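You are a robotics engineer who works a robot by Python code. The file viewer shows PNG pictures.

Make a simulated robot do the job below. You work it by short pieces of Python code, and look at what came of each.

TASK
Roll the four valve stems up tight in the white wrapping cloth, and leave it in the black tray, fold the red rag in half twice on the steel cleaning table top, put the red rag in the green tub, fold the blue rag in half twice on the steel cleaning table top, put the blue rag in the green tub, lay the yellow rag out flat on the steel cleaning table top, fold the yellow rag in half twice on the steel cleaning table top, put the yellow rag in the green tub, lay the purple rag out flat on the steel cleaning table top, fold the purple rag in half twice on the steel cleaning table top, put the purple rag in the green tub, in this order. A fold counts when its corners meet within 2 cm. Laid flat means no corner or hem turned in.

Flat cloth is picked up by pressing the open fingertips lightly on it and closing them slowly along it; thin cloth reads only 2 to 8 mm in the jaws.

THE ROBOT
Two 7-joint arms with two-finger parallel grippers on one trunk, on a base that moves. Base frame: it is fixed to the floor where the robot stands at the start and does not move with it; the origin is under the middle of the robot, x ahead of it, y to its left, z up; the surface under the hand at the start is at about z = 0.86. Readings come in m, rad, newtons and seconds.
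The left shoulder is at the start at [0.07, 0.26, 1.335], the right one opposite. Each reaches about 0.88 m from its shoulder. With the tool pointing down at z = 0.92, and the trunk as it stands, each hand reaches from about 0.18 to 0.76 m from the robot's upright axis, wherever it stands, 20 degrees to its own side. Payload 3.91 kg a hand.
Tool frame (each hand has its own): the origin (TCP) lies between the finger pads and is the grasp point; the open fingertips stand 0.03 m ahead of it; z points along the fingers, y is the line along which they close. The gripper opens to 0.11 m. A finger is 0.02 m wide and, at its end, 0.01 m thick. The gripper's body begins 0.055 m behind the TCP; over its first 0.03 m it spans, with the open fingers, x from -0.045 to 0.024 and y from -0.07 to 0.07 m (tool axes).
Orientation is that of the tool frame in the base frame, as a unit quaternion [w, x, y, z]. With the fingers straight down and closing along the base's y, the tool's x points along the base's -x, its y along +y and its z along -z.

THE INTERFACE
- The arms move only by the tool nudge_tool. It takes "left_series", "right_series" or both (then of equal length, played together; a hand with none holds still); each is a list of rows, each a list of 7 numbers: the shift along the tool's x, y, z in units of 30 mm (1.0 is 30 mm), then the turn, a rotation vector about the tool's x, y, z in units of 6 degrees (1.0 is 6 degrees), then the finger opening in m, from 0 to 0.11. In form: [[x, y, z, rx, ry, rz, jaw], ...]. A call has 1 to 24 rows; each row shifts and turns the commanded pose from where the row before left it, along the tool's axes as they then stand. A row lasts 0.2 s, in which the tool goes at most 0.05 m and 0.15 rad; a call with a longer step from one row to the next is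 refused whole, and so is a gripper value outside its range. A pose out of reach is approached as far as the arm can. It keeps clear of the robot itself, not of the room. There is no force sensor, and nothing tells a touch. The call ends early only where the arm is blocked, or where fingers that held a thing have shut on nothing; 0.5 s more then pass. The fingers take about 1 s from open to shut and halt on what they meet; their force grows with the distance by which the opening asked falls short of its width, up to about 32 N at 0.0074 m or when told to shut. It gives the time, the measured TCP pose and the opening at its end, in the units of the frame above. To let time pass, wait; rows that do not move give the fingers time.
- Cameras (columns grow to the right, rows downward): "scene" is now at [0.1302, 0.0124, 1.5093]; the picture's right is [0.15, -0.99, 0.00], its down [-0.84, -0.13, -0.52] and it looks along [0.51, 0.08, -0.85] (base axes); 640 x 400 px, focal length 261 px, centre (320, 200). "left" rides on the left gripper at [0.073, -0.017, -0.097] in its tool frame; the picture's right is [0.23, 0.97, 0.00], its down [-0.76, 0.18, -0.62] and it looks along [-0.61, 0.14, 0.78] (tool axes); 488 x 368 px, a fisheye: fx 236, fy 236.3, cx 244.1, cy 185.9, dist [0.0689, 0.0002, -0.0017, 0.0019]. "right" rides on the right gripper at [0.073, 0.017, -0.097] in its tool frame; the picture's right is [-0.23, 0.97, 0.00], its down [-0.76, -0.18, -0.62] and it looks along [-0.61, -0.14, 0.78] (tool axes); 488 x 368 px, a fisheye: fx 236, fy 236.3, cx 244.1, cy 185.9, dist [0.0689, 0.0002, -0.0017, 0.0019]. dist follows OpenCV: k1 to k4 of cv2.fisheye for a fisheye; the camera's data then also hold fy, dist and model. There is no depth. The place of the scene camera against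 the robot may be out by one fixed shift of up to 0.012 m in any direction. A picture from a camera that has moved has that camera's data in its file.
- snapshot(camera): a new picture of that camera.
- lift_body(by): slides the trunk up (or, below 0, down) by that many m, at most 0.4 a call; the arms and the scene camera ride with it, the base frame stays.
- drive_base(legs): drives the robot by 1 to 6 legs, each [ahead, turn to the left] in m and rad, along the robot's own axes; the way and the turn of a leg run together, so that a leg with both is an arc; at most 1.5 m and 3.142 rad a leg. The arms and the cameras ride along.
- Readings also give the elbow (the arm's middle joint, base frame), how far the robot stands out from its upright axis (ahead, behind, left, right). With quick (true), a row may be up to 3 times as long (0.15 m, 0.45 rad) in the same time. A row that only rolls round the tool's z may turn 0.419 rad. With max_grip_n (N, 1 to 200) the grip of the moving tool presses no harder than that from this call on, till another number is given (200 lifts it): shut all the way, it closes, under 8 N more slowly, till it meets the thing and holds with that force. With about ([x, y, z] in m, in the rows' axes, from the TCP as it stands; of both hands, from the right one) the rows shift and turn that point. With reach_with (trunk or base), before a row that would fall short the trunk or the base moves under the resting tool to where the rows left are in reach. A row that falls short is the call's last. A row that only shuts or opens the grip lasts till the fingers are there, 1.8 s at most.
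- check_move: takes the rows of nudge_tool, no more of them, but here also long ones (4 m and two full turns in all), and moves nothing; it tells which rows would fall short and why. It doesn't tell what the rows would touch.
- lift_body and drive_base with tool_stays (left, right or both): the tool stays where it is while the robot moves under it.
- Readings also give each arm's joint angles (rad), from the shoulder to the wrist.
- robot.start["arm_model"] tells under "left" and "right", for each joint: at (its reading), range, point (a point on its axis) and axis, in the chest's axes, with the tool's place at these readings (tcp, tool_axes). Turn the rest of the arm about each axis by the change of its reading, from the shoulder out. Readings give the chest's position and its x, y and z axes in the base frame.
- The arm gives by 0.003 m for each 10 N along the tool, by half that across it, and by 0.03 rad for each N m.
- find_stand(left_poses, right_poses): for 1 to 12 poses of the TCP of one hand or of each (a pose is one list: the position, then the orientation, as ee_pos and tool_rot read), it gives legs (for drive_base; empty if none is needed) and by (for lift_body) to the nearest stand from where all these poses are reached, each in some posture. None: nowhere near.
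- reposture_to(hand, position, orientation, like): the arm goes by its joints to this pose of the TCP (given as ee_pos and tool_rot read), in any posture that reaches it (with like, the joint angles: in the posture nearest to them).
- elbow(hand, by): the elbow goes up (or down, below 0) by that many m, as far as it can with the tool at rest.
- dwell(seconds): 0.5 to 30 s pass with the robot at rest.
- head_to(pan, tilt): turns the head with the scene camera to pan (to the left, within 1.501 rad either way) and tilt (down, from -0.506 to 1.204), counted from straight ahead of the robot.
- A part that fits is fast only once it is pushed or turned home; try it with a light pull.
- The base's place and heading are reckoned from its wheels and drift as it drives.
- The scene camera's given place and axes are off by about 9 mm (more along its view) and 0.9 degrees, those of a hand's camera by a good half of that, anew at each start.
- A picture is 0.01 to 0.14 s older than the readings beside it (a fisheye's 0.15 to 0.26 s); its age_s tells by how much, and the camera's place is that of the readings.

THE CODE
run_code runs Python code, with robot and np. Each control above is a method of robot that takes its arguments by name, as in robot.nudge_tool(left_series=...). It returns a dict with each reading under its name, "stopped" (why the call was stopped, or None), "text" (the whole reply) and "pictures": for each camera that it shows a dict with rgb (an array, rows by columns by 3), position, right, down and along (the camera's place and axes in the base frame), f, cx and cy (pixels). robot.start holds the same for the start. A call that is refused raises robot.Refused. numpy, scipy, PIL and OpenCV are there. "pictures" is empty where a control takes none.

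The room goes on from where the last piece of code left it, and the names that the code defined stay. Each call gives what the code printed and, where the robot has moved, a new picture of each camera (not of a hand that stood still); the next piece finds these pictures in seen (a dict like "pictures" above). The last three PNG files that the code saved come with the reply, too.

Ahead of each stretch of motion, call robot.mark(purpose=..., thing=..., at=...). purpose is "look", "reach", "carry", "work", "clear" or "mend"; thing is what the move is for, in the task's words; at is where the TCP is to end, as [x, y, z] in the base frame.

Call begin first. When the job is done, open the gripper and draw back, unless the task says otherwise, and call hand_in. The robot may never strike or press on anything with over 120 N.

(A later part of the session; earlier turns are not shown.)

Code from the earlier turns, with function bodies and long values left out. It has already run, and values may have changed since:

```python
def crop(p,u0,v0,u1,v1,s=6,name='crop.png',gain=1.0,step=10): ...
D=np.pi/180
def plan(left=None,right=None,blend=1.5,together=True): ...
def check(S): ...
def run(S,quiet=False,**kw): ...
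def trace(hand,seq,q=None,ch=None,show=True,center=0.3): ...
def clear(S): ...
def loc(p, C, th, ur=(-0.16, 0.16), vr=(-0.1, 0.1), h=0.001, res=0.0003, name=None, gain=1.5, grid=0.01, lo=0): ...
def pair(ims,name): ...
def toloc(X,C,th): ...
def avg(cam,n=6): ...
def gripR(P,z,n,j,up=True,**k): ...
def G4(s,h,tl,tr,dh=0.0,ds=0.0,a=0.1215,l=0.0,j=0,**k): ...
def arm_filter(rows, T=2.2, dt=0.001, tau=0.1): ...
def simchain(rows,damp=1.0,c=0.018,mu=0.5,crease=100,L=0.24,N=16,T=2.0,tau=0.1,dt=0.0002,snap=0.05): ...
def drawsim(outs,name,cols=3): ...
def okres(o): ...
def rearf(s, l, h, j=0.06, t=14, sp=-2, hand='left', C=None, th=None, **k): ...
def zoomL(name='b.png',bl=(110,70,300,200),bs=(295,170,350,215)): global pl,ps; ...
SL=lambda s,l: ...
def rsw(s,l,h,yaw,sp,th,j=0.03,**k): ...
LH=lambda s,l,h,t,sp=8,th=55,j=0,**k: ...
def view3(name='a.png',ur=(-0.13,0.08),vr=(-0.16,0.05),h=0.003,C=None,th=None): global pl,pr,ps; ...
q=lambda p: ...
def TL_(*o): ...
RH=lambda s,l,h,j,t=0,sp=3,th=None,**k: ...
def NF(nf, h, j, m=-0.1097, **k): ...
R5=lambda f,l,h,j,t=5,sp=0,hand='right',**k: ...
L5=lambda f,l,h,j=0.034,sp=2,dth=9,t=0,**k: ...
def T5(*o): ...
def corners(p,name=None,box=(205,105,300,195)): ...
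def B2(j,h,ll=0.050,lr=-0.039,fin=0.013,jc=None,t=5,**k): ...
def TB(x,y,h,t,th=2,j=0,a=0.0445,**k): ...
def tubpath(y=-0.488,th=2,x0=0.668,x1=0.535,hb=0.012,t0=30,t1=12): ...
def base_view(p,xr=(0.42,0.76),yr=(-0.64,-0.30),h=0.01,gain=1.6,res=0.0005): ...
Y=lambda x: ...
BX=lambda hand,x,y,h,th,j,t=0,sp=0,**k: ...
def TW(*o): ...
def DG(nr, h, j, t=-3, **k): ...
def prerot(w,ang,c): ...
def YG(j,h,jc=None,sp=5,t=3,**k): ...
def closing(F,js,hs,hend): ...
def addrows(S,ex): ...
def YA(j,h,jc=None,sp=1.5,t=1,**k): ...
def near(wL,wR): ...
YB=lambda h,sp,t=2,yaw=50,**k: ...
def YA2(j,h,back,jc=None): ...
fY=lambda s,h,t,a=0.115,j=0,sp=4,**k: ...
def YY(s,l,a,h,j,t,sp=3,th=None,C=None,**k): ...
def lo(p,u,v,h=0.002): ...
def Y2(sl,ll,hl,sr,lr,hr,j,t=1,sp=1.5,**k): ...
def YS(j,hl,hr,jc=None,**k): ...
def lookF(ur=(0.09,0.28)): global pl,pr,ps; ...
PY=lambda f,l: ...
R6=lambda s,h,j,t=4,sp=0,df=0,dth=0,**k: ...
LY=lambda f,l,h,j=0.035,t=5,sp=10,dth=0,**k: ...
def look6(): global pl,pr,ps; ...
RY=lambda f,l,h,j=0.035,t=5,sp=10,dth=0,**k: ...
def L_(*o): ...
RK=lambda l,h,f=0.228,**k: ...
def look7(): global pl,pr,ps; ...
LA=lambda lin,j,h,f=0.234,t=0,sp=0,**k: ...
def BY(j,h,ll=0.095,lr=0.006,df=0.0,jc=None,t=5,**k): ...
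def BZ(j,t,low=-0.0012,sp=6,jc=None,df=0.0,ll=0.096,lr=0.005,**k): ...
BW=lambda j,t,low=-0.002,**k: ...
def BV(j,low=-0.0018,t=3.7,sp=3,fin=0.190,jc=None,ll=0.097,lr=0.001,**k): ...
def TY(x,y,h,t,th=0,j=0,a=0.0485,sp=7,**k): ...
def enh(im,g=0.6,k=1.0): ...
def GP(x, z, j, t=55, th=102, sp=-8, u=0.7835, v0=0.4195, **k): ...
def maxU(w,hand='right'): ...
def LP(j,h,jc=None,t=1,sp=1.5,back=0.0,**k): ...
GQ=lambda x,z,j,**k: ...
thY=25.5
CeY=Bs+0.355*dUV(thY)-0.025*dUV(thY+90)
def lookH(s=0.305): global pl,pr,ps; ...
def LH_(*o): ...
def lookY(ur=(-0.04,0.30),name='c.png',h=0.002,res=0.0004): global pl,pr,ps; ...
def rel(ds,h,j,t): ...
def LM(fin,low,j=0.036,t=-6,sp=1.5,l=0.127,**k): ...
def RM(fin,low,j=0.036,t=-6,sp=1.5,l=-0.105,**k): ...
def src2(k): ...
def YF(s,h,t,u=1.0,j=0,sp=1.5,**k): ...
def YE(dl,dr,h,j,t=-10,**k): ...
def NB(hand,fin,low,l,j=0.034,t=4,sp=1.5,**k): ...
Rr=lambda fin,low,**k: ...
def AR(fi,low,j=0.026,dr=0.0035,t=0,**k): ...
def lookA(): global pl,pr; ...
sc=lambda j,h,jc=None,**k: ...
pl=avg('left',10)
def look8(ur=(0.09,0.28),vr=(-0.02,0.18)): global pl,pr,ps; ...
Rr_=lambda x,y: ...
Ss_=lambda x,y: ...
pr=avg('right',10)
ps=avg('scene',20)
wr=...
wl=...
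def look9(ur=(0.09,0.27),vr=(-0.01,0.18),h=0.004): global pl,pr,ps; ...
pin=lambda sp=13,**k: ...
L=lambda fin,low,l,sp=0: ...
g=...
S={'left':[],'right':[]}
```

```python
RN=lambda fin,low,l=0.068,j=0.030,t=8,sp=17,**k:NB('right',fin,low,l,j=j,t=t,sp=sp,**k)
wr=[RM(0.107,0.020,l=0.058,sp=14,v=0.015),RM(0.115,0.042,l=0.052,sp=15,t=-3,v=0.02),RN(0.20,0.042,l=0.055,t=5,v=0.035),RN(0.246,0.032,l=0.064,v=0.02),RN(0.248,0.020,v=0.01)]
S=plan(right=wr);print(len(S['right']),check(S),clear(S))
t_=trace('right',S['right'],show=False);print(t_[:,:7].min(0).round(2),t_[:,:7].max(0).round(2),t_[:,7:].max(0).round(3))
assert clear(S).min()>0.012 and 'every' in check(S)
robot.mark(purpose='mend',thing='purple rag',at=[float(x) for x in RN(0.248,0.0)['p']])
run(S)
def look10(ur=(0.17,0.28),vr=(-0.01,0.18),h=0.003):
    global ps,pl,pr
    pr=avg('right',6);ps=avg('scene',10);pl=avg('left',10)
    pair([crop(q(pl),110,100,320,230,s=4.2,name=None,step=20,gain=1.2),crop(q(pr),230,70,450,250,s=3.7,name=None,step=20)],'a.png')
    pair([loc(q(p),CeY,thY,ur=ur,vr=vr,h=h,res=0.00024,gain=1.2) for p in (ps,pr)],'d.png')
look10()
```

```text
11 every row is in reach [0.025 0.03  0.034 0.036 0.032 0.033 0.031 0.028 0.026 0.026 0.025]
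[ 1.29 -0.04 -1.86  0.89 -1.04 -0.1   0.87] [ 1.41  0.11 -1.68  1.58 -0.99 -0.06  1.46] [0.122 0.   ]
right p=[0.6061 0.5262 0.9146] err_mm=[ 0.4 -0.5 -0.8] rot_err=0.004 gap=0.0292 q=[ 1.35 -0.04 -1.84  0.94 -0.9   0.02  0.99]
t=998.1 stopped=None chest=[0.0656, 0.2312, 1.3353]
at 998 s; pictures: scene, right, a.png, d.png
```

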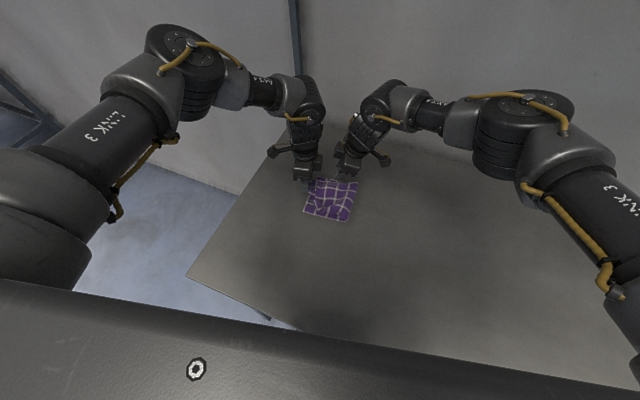

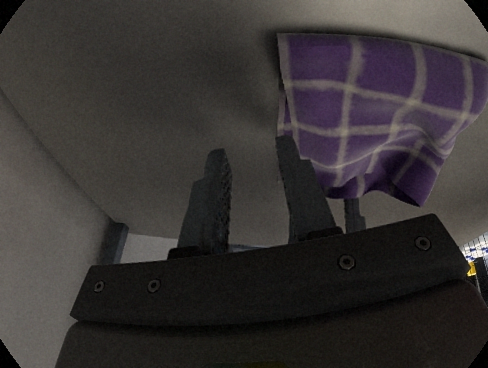

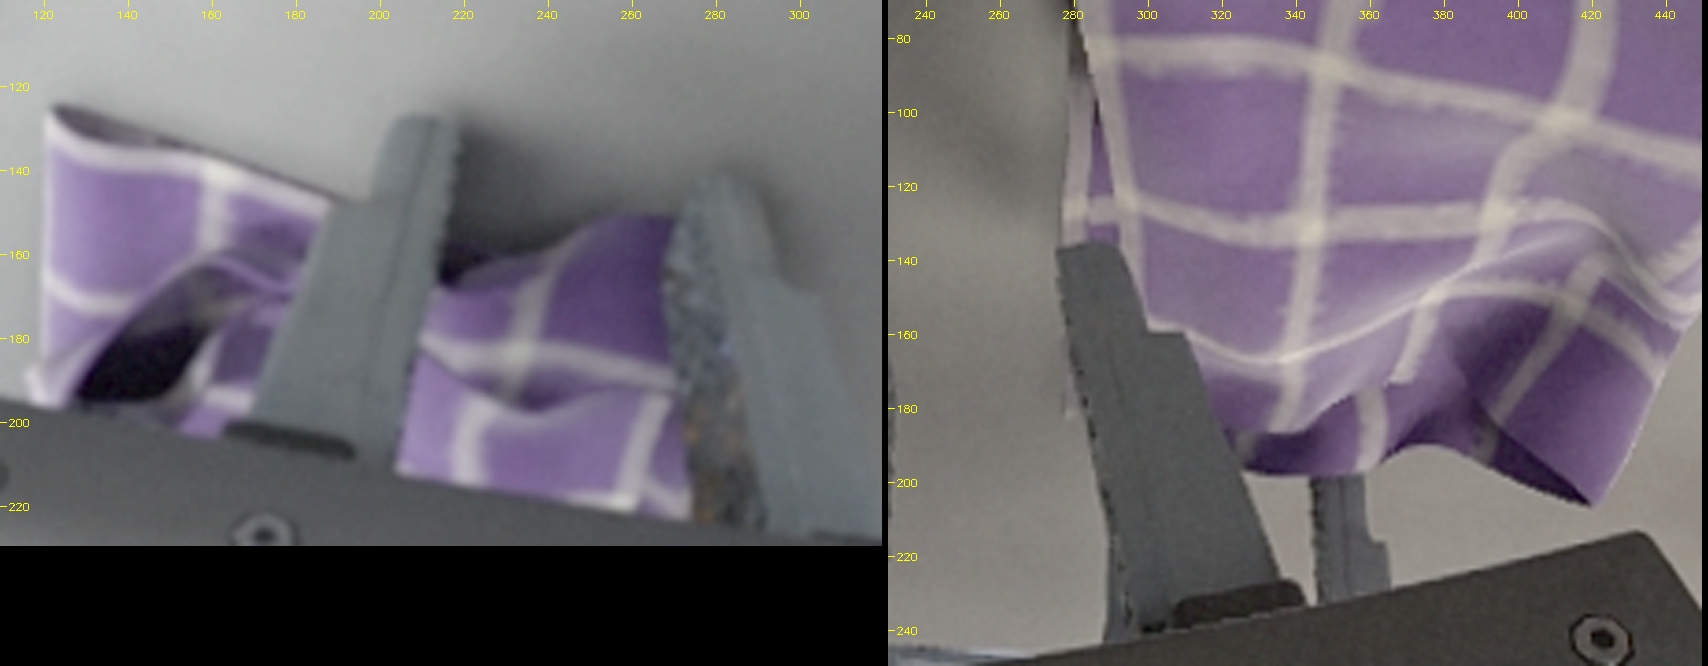

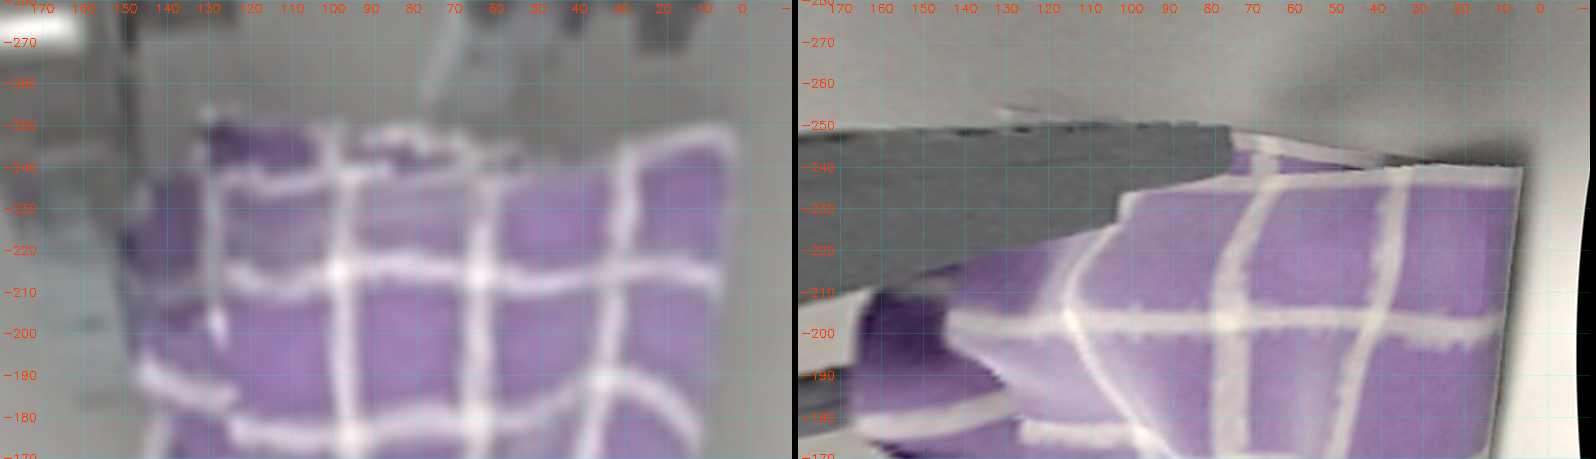

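```python
L=lambda fin,low,l,sp=0:LM(fin,low,l=l,sp=sp,t=-5)
pin=lambda low=0.0003:RN(0.2485,low,l=0.076,sp=19)
L0=L(0.228,-0.0006,0.1545)
g=[(L0,pin(0.010)),(L0,pin(0.003)),(L0,pin()),(L0,pin()),(L(0.231,-0.0006,0.151),pin()),(L(0.234,-0.0006,0.1475),pin()),(L(0.237,-0.0006,0.1445),pin())]
S={'left':[],'right':[]};addrows(S,g);print(check(S),clear(S))
assert clear(S).min()>0.010 and 'every' in check(S)
run(S);look10(ur=(0.10,0.28))
```

```text
every row is in reach [0.021 0.02  0.02  0.02  0.017 0.013 0.009]
Traceback (most recent call last):
  File "code513", line 6, in <module>
    assert clear(S).min()>0.010 and 'every' in check(S)
           ^^^^^^^^^^^^^^^^^^^^^^^^^^^^^^^^^^^^^^^^^^^^
AssertionError
at 998 s; pictures: scene
```

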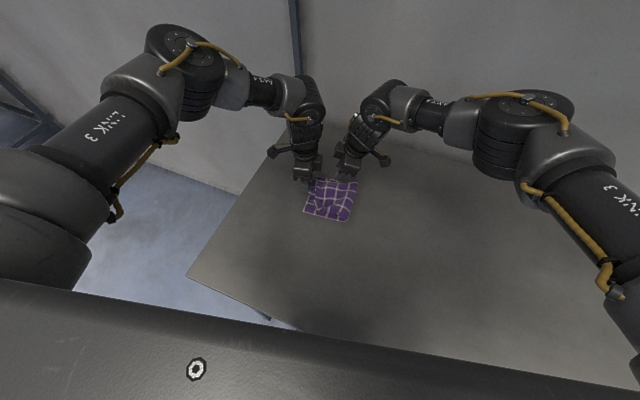

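```python
pin=lambda low=0.0003,sp=23:RN(0.2485,low,l=0.076,sp=sp)
g=[(L0,pin(0.010,20)),(L0,pin(0.003)),(L0,pin()),(L0,pin()),(L(0.231,-0.0006,0.151),pin()),(L(0.234,-0.0006,0.1475),pin()),(L(0.237,-0.0006,0.1445),pin())]
S={'left':[],'right':[]};addrows(S,g);print(check(S),clear(S))
assert clear(S).min()>0.012 and 'every' in check(S)
run(S);look10(ur=(0.10,0.28))
```

```text
every row is in reach [0.022 0.027 0.026 0.026 0.023 0.019 0.015]
left p=[0.5356 0.5879 0.8938] err_mm=[0.4 0.3 1.3] rot_err=0.005 gap=0.0354 q=[ 1.48  0.05 -2.19  1.07 -1.    0.28  1.09]
right p=[0.6043 0.5312 0.8965] err_mm=[ 0.2 -0.4  0.9] rot_err=0.002 gap=0.0292 q=[ 1.3  -0.01 -1.83  0.92 -0.8   0.06  0.92]
t=999.9 stopped=None chest=[0.0654, 0.2309, 1.3353]
at 1000 s; pictures: scene, right, left, a.png, d.png
```

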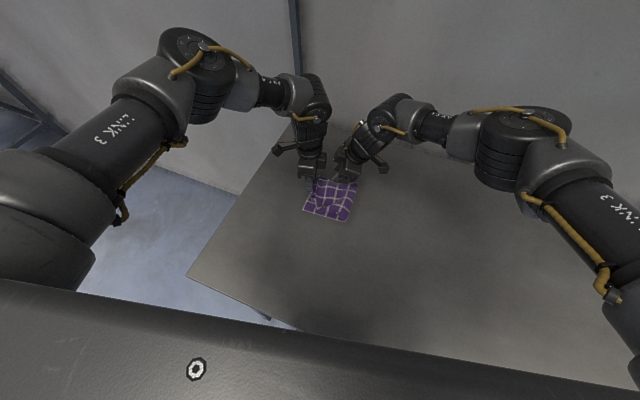

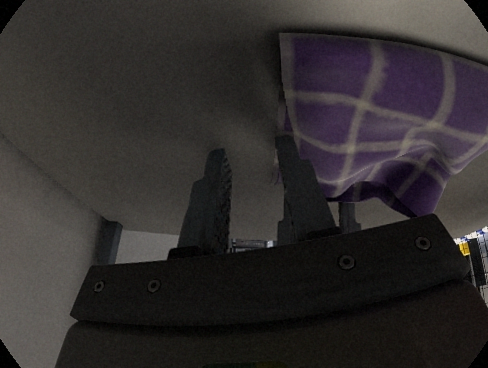

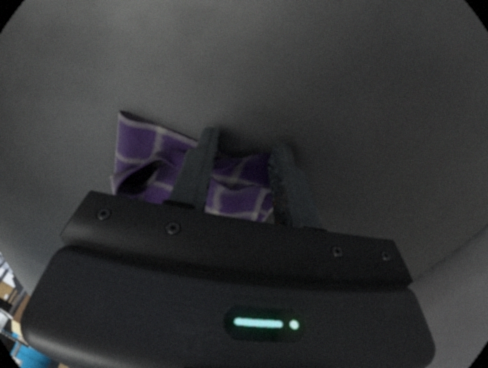

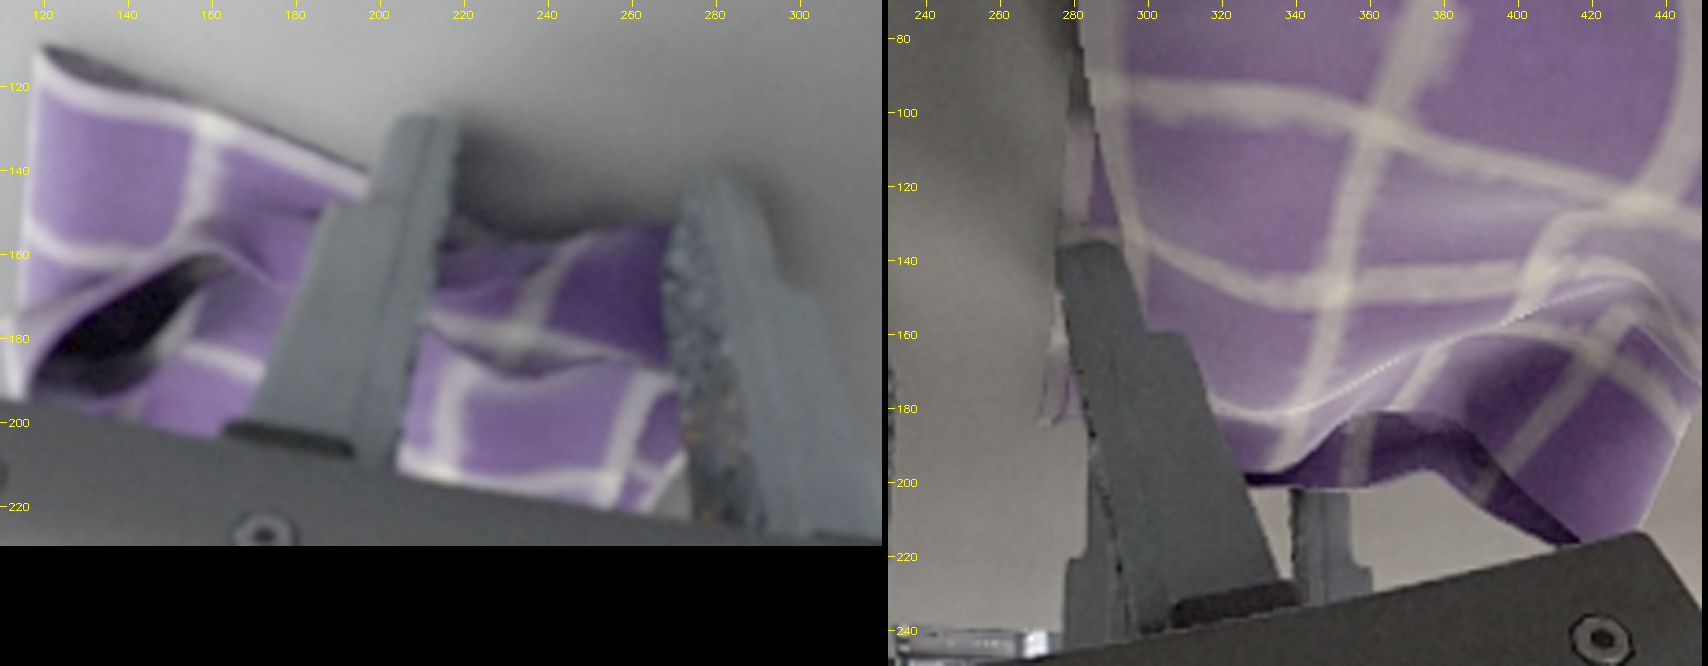

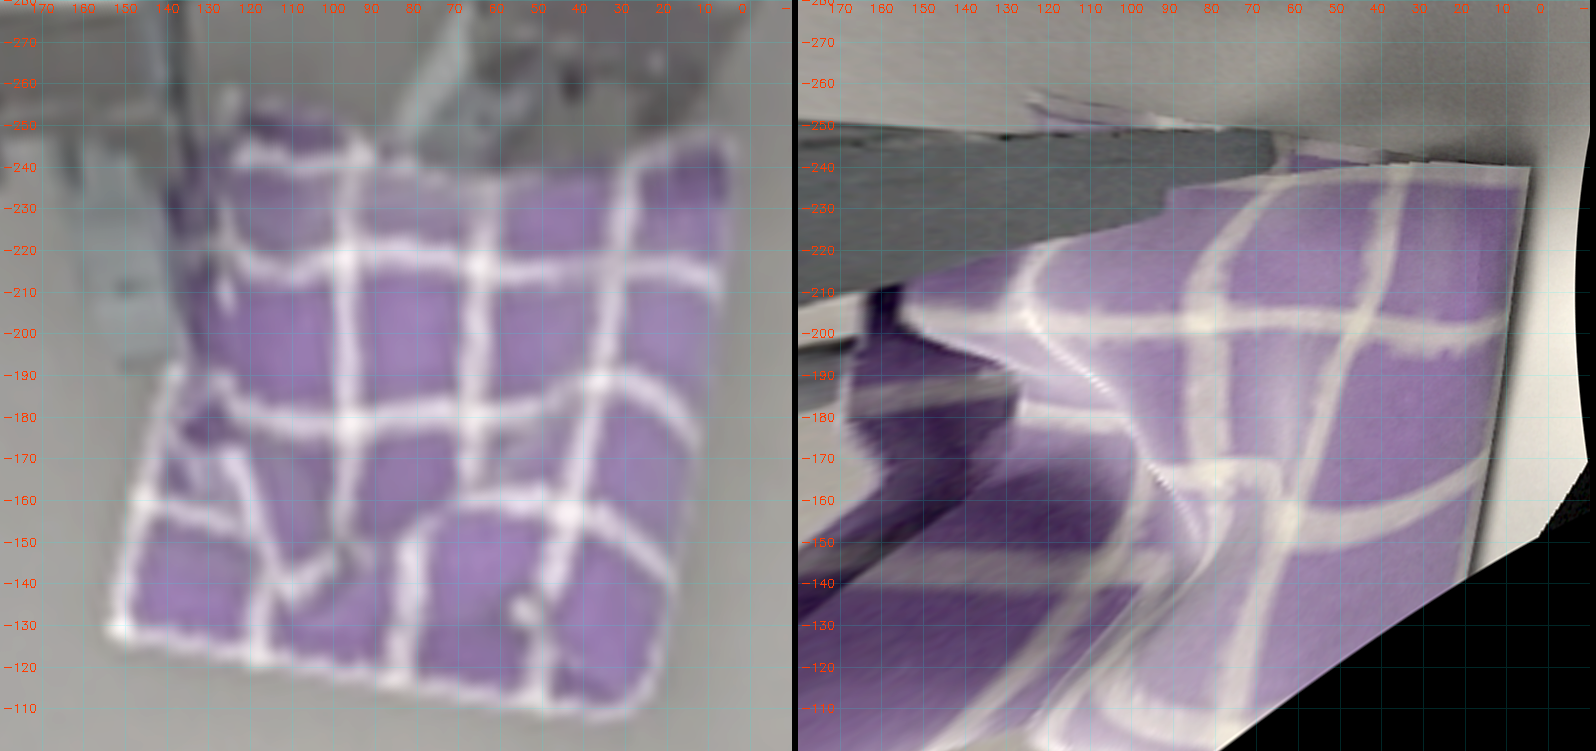

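```python
wl=[L(0.237,0.004,0.1445),L(0.237,0.012,0.146),L(0.238,0.028,0.149,sp=2),LM(0.242,0.046,l=0.152,sp=5,t=-2,j=0.05)]
S={'left':[(w['p'],w['R'],w['j']) for w in wl]};print(check(S),clear(S))
run(S);look10(ur=(0.10,0.28))
pair([crop(q(pl),140,100,310,230,s=6,name=None,step=10,gain=1.25),loc(q(pl),CeY,thY,ur=(0.10,0.28),vr=(0.04,0.18),h=0.003,res=0.00024,gain=1.25)],'a.png')
```

```text
every row is in reach [0.016 0.017 0.023 0.04 ]
left p=[0.5286 0.5953 0.939 ] err_mm=[1.  0.1 0.1] rot_err=0.005 gap=0.0503 q=[ 1.56  0.2  -2.1   1.3  -0.99  0.19  1.14]
t=1001.4 stopped=None chest=[0.0662, 0.2307, 1.3353]
at 1001 s; pictures: scene, left, d.png, a.png
```

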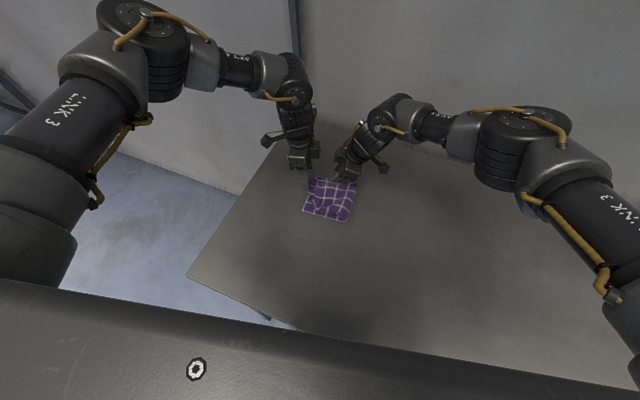

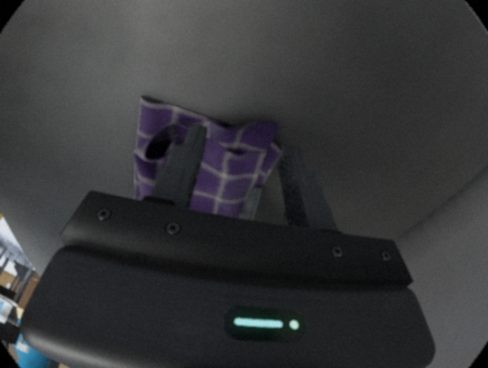

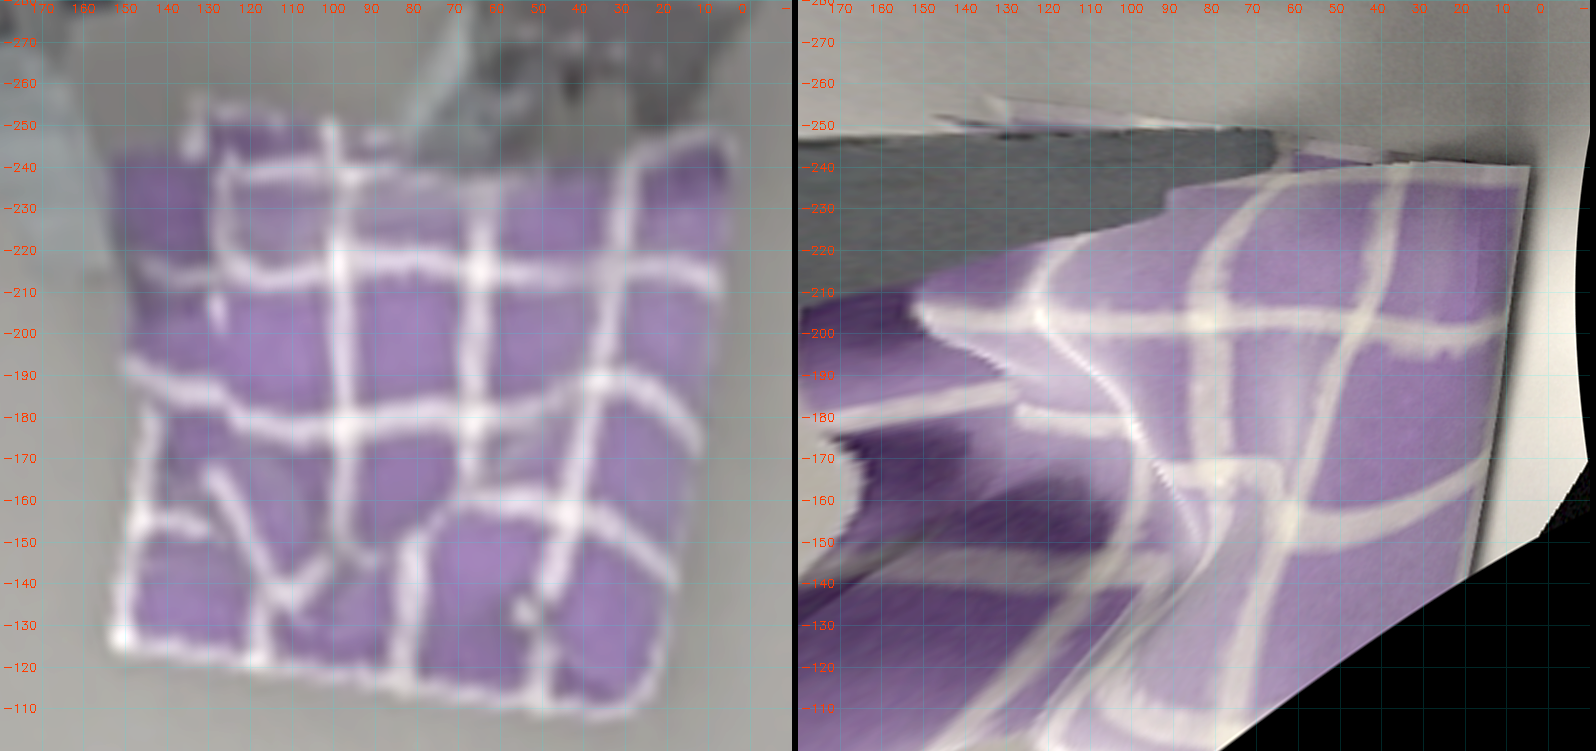

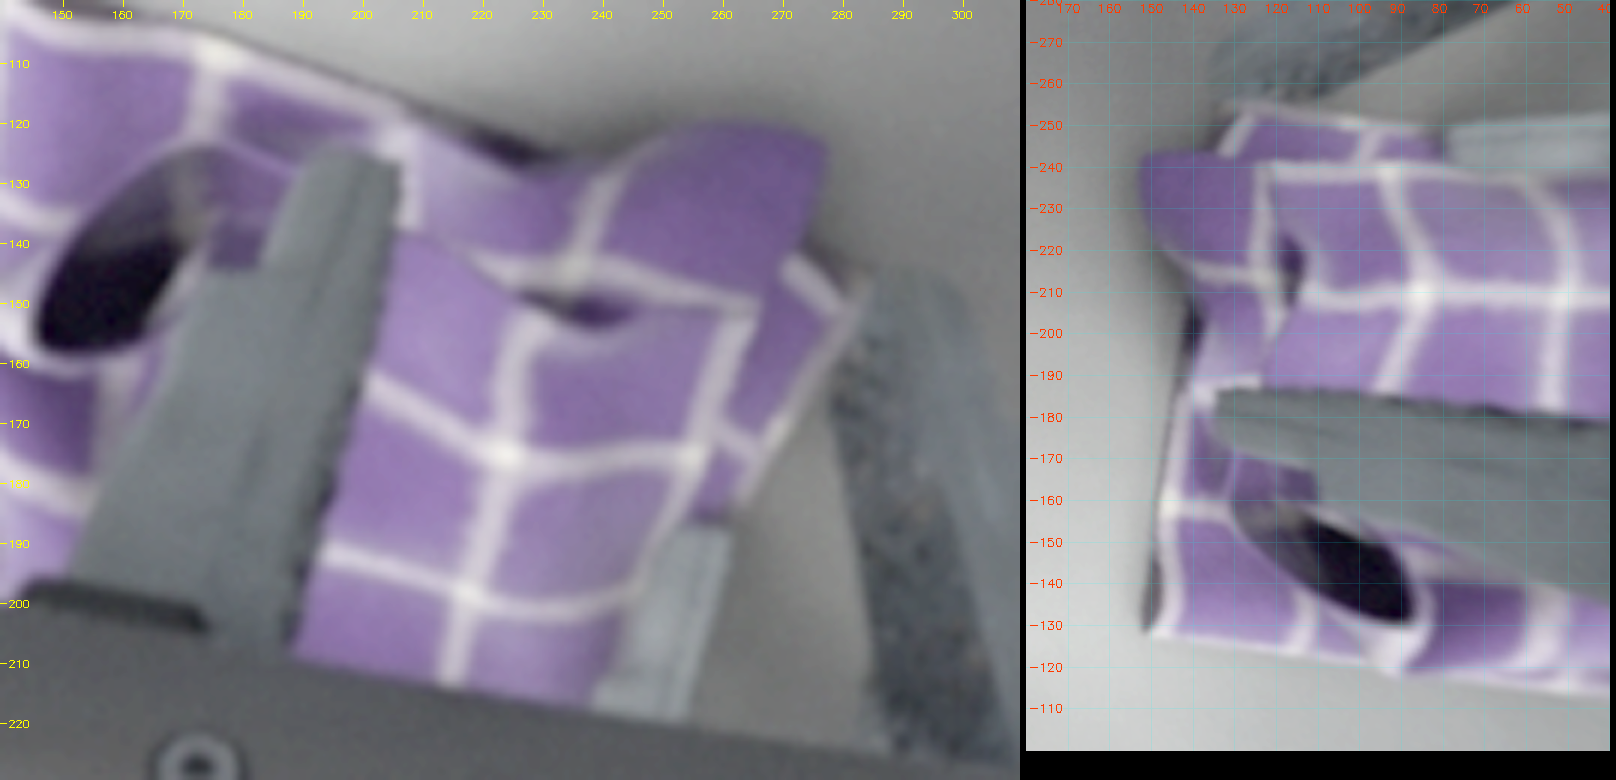

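```python
PU=lambda l,h,f=0.199,j=0.004,sp=6,**k:LY(f,l,h,j=j,t=0,sp=sp,**k)
wl=[PU(0.163,0.038,f=0.210,j=0.03),PU(0.168,0.024,f=0.202,j=0.014),PU(0.168,0.012),PU(0.165,0.0095),PU(0.158,0.0095),PU(0.152,0.0095),PU(0.146,0.0095)]
S={'left':[(w['p'],w['R'],w['j']) for w in wl]};print(check(S),clear(S))
assert clear(S).min()>0.012 and 'every' in check(S)
robot.mark(purpose='mend',thing='purple rag',at=[float(x) for x in PU(0.136,0.0095)['p']])
run(S);look10(ur=(0.10,0.28))
pair([crop(q(pl),140,100,340,230,s=5,name=None,step=10,gain=1.25),loc(q(pl),CeY,thY,ur=(0.10,0.28),vr=(0.04,0.18),h=0.003,res=0.00024,gain=1.25)],'a.png')
```

```text
every row is in reach [0.048 0.049 0.049 0.046 0.039 0.033 0.027]
left p=[0.5134 0.5829 0.9004] err_mm=[0.6 0.9 0.1] rot_err=0.005 gap=0.0037 q=[ 1.49  0.22 -2.12  1.36 -0.9   0.08  1.17]
t=1003.2 stopped=None chest=[0.0656, 0.2312, 1.3363]
at 1003 s; pictures: scene, left, d.png, a.png
```

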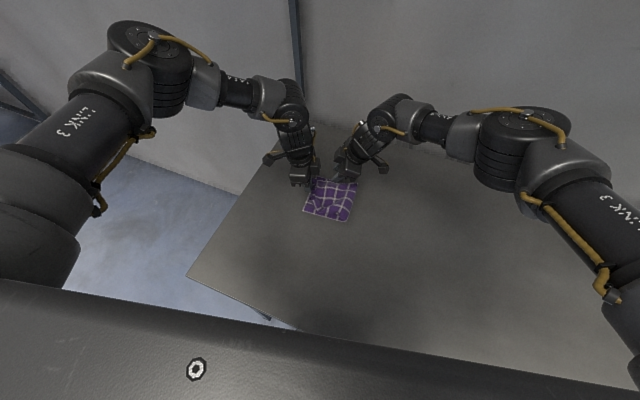

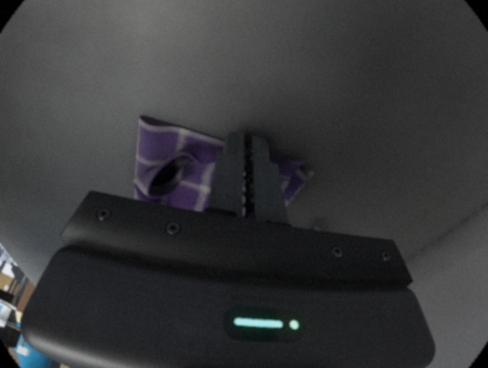

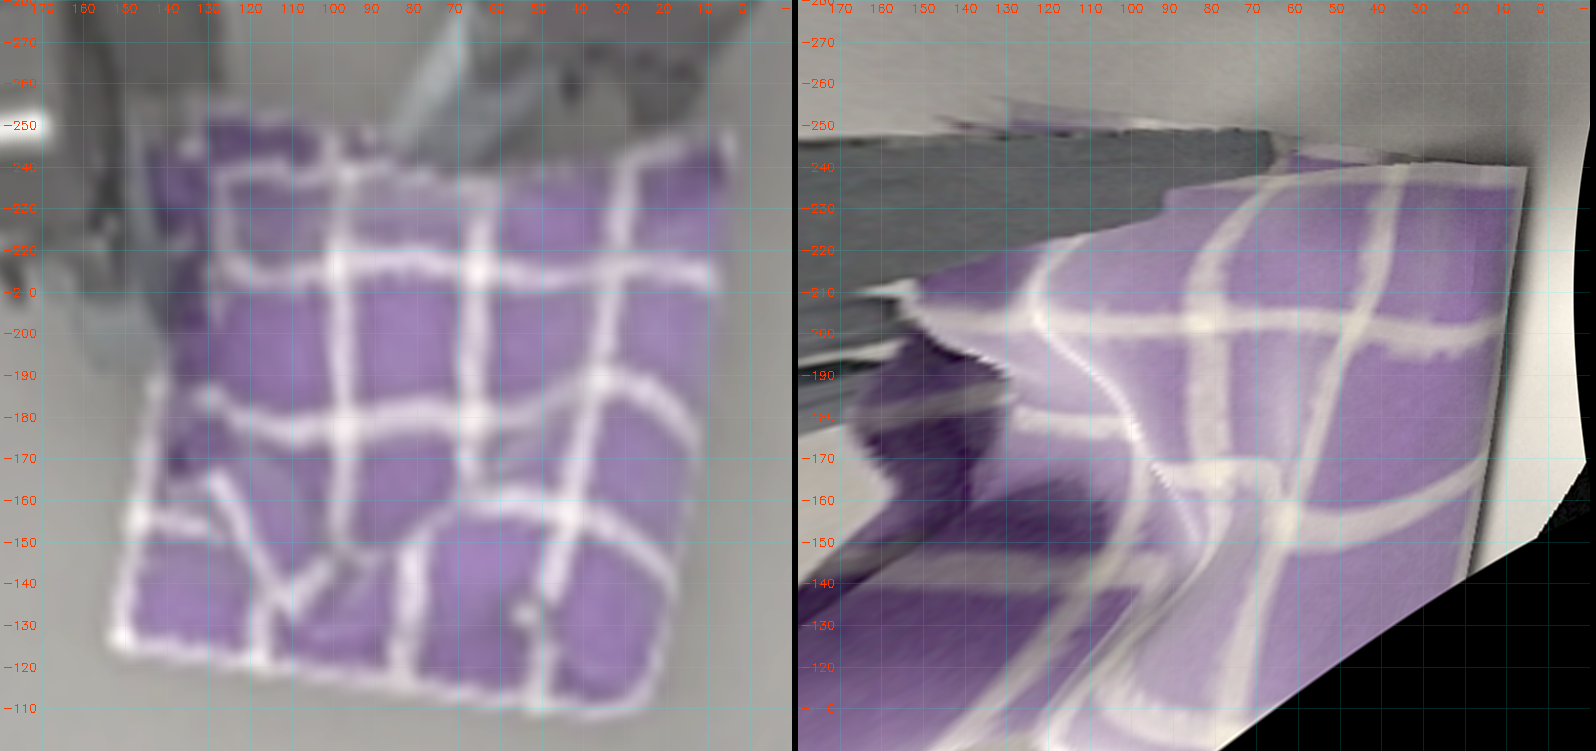

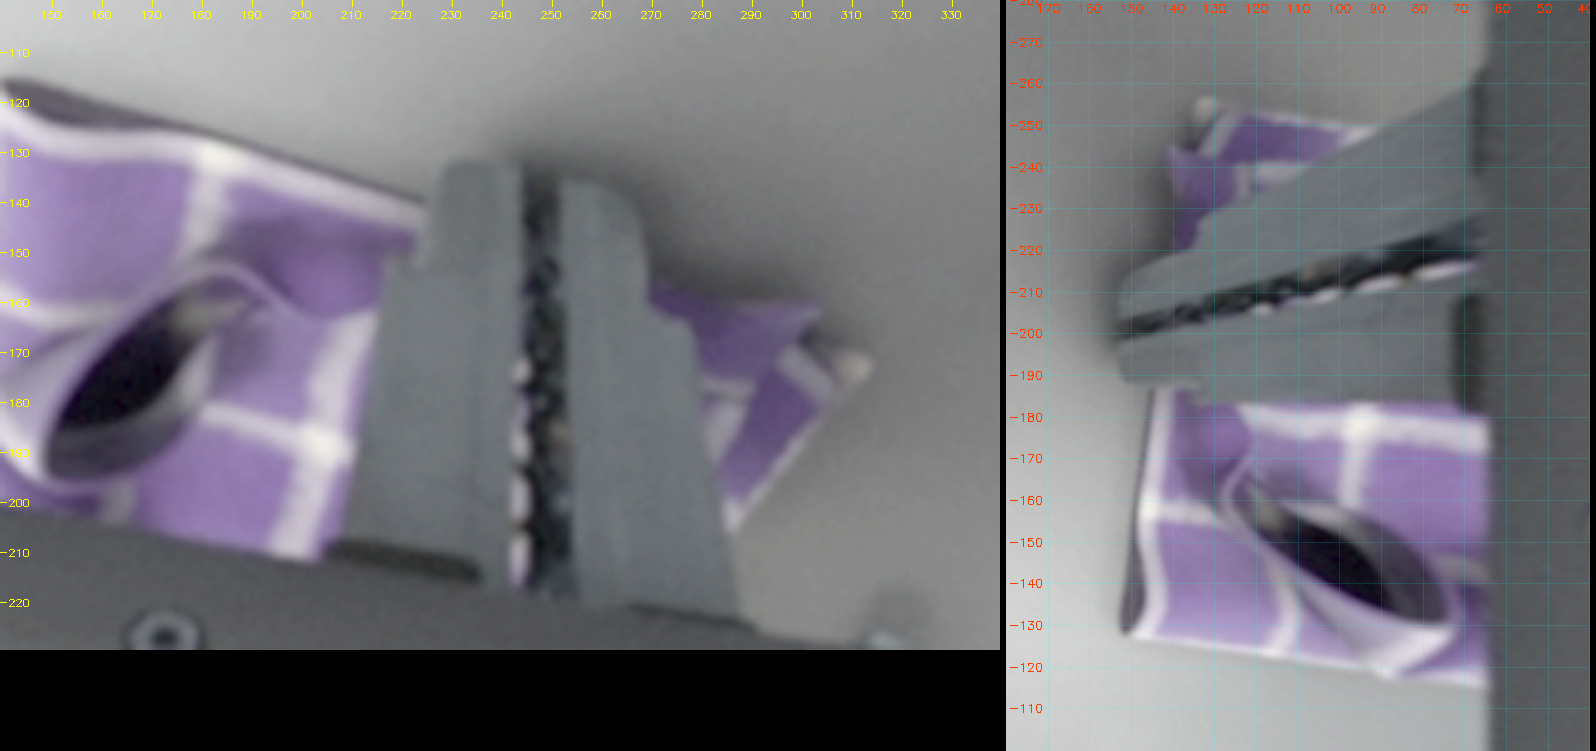

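```python
LN=lambda fin,low,l=0.119,j=0.030,t=8,sp=20,**k:NB('left',fin,low,l,j=j,t=t,sp=sp,**k)
RS=lambda l,low,f=0.207,j=0.025,sp=12,t=0,**k:RY(f,l+0.0098,low+0.01*np.sin(sp*D),j=j,t=t,sp=sp,**k)   # l: the low (outer) corner of the tips
wl=[PU(0.163,0.011,v=0.012),PU(0.166,0.034,f=0.21,j=0.015,sp=10,v=0.02),LN(0.250,0.034,l=0.135,sp=17,v=0.025),LN(0.2555,0.018,v=0.015)]
wr=[pin(0.008,22),RN(0.246,0.030,l=0.066,sp=19),RS(0.052,0.040,f=0.228,sp=15,t=3,v=0.02),RS(0.052,0.032,sp=14,v=0.015)]
S=plan(left=wl,right=wr);print(len(S['left']),check(S),clear(S))
assert clear(S).min()>0.012 and 'every' in check(S)
robot.mark(purpose='mend',thing='purple rag',at=[float(x) for x in RS(0.052,0.004)['p']])
run(S)
def look11(ur=(0.10,0.28),vr=(-0.02,0.18),h=0.003):
    global ps,pl,pr
    pr=avg('right',6);ps=avg('scene',10);pl=avg('left',10)
    pair([crop(q(pl),60,90,260,230,s=4.6,name=None,step=20,gain=1.2),crop(q(pr),170,40,410,250,s=3.2,name=None,step=20)],'a.png')
    pair([loc(q(p),CeY,thY,ur=ur,vr=vr,h=h,res=0.00035,gain=1.2) for p in (pl,ps,pr)],'d.png')
look11()
```

```text
9 every row is in reach [0.03  0.039 0.048 0.052 0.047 0.038 0.031 0.024 0.024]
left p=[0.5831 0.5941 0.9136] err_mm=[0.8 0.9 0.2] rot_err=0.001 gap=0.0296 q=[ 1.44  0.28 -2.03  1.22 -0.7   0.13  0.99]
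right p=[0.5608 0.4998 0.9242] err_mm=[ 0.1 -0.3 -0.3] rot_err=0.002 gap=0.0262 q=[ 1.38 -0.02 -1.83  1.1  -1.04  0.04  1.13]
t=1005.6 stopped=None chest=[0.0659, 0.2314, 1.3354]
at 1006 s; pictures: scene, right, left, a.png, d.png
```

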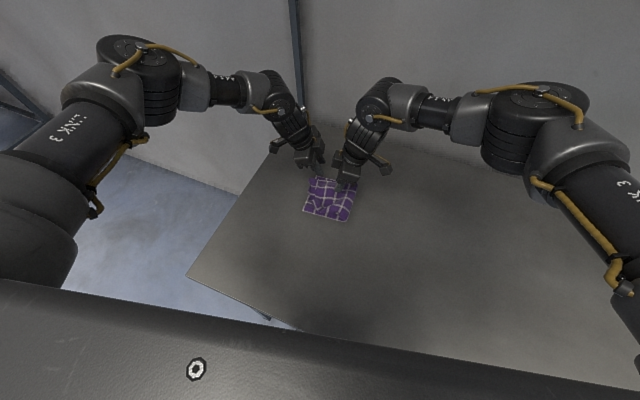

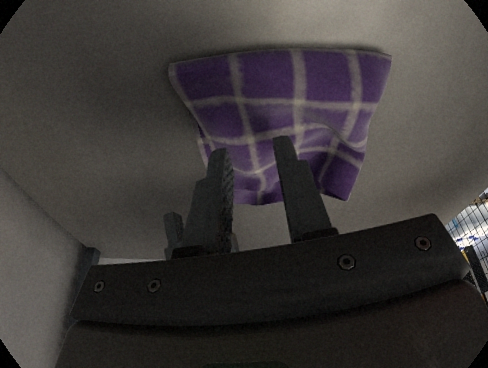

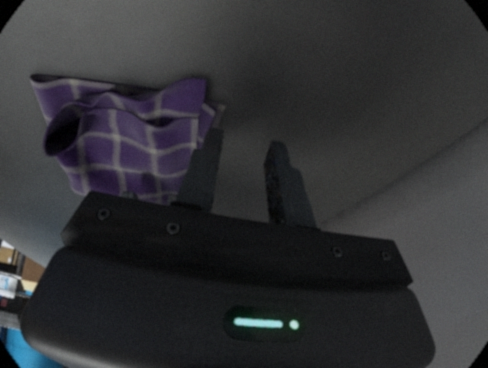

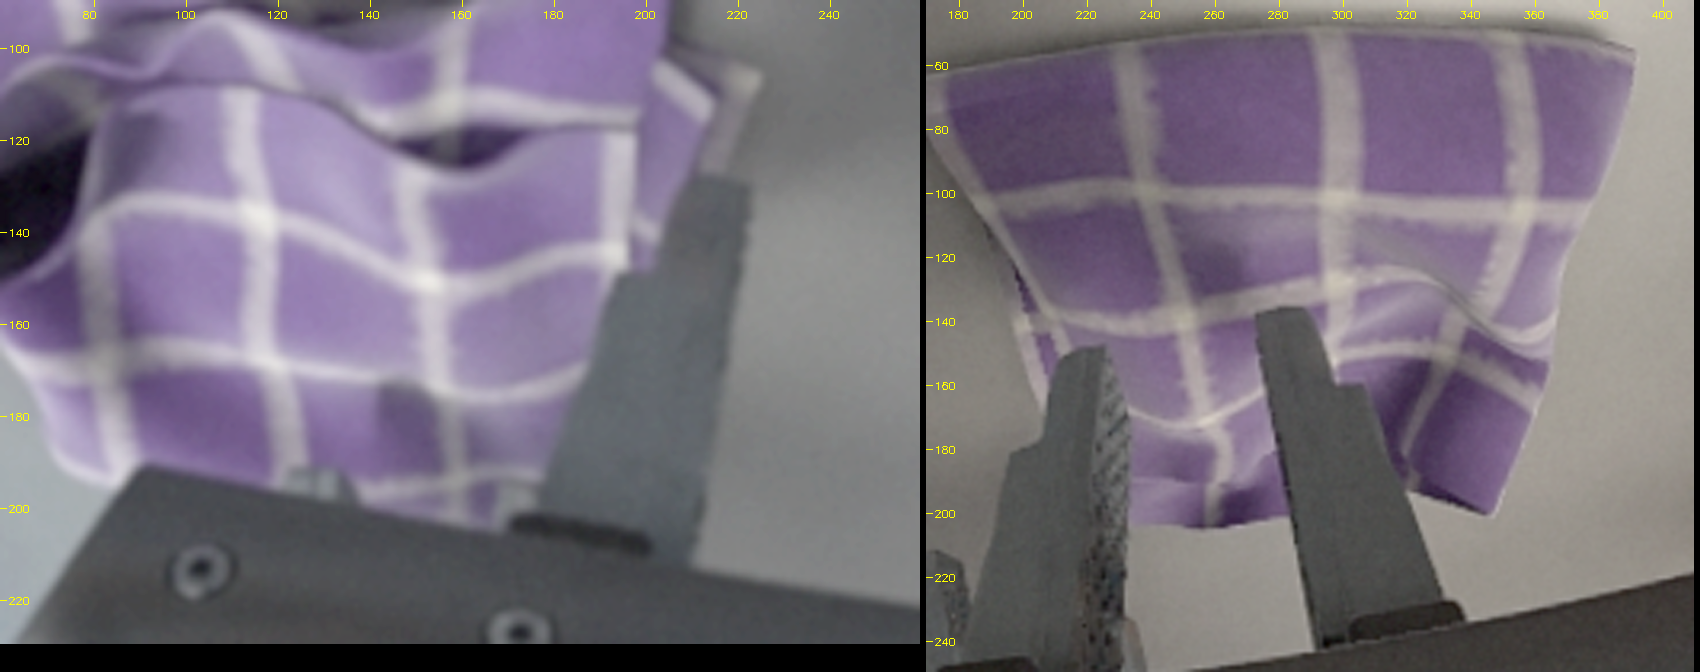

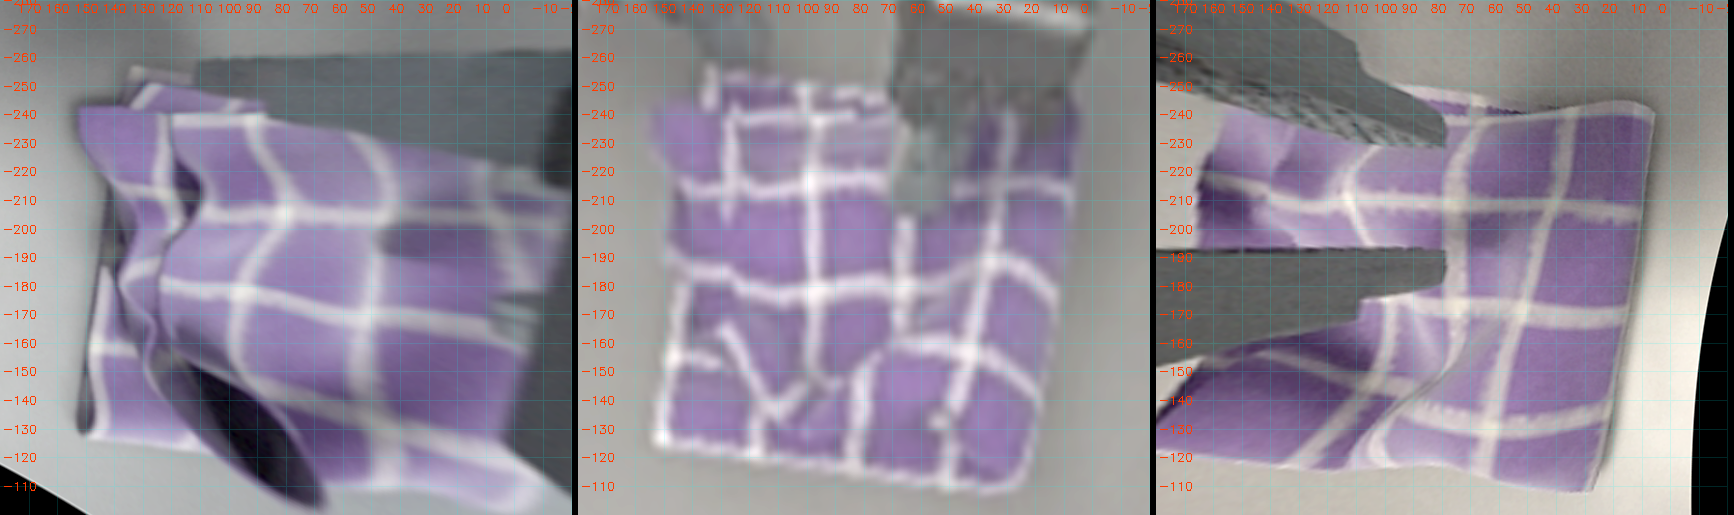

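```python
lp=lambda low=0.0003:LN(0.2562,low)
g=[(lp(0.009),RS(0.056,0.022,sp=13)),(lp(0.003),RS(0.058,0.012)),(lp(),RS(0.059,0.006)),(lp(),RS(0.059,0.0028)),(lp(),RS(0.055,0.0028)),(lp(),RS(0.050,0.0028)),(lp(),RS(0.045,0.0028))]
S={'left':[],'right':[]};addrows(S,g);print(check(S),clear(S))
assert clear(S).min()>0.011 and 'every' in check(S)
run(S);look11()
```

```text
every row is in reach [0.019 0.015 0.014 0.014 0.017 0.022 0.026]
left p=[0.5834 0.5941 0.8968] err_mm=[0.4 0.6 1.1] rot_err=0.002 gap=0.0296 q=[ 1.42  0.26 -2.07  1.17 -0.65  0.15  0.98]
right p=[0.5632 0.4954 0.8954] err_mm=[-0.1  0.7  0.2] rot_err=0.003 gap=0.0231 q=[ 1.34 -0.05 -1.87  1.01 -1.02  0.05  1.09]
t=1007.4 stopped=None chest=[0.0653, 0.2311, 1.3357]
at 1007 s; pictures: scene, right, left, a.png, d.png
```

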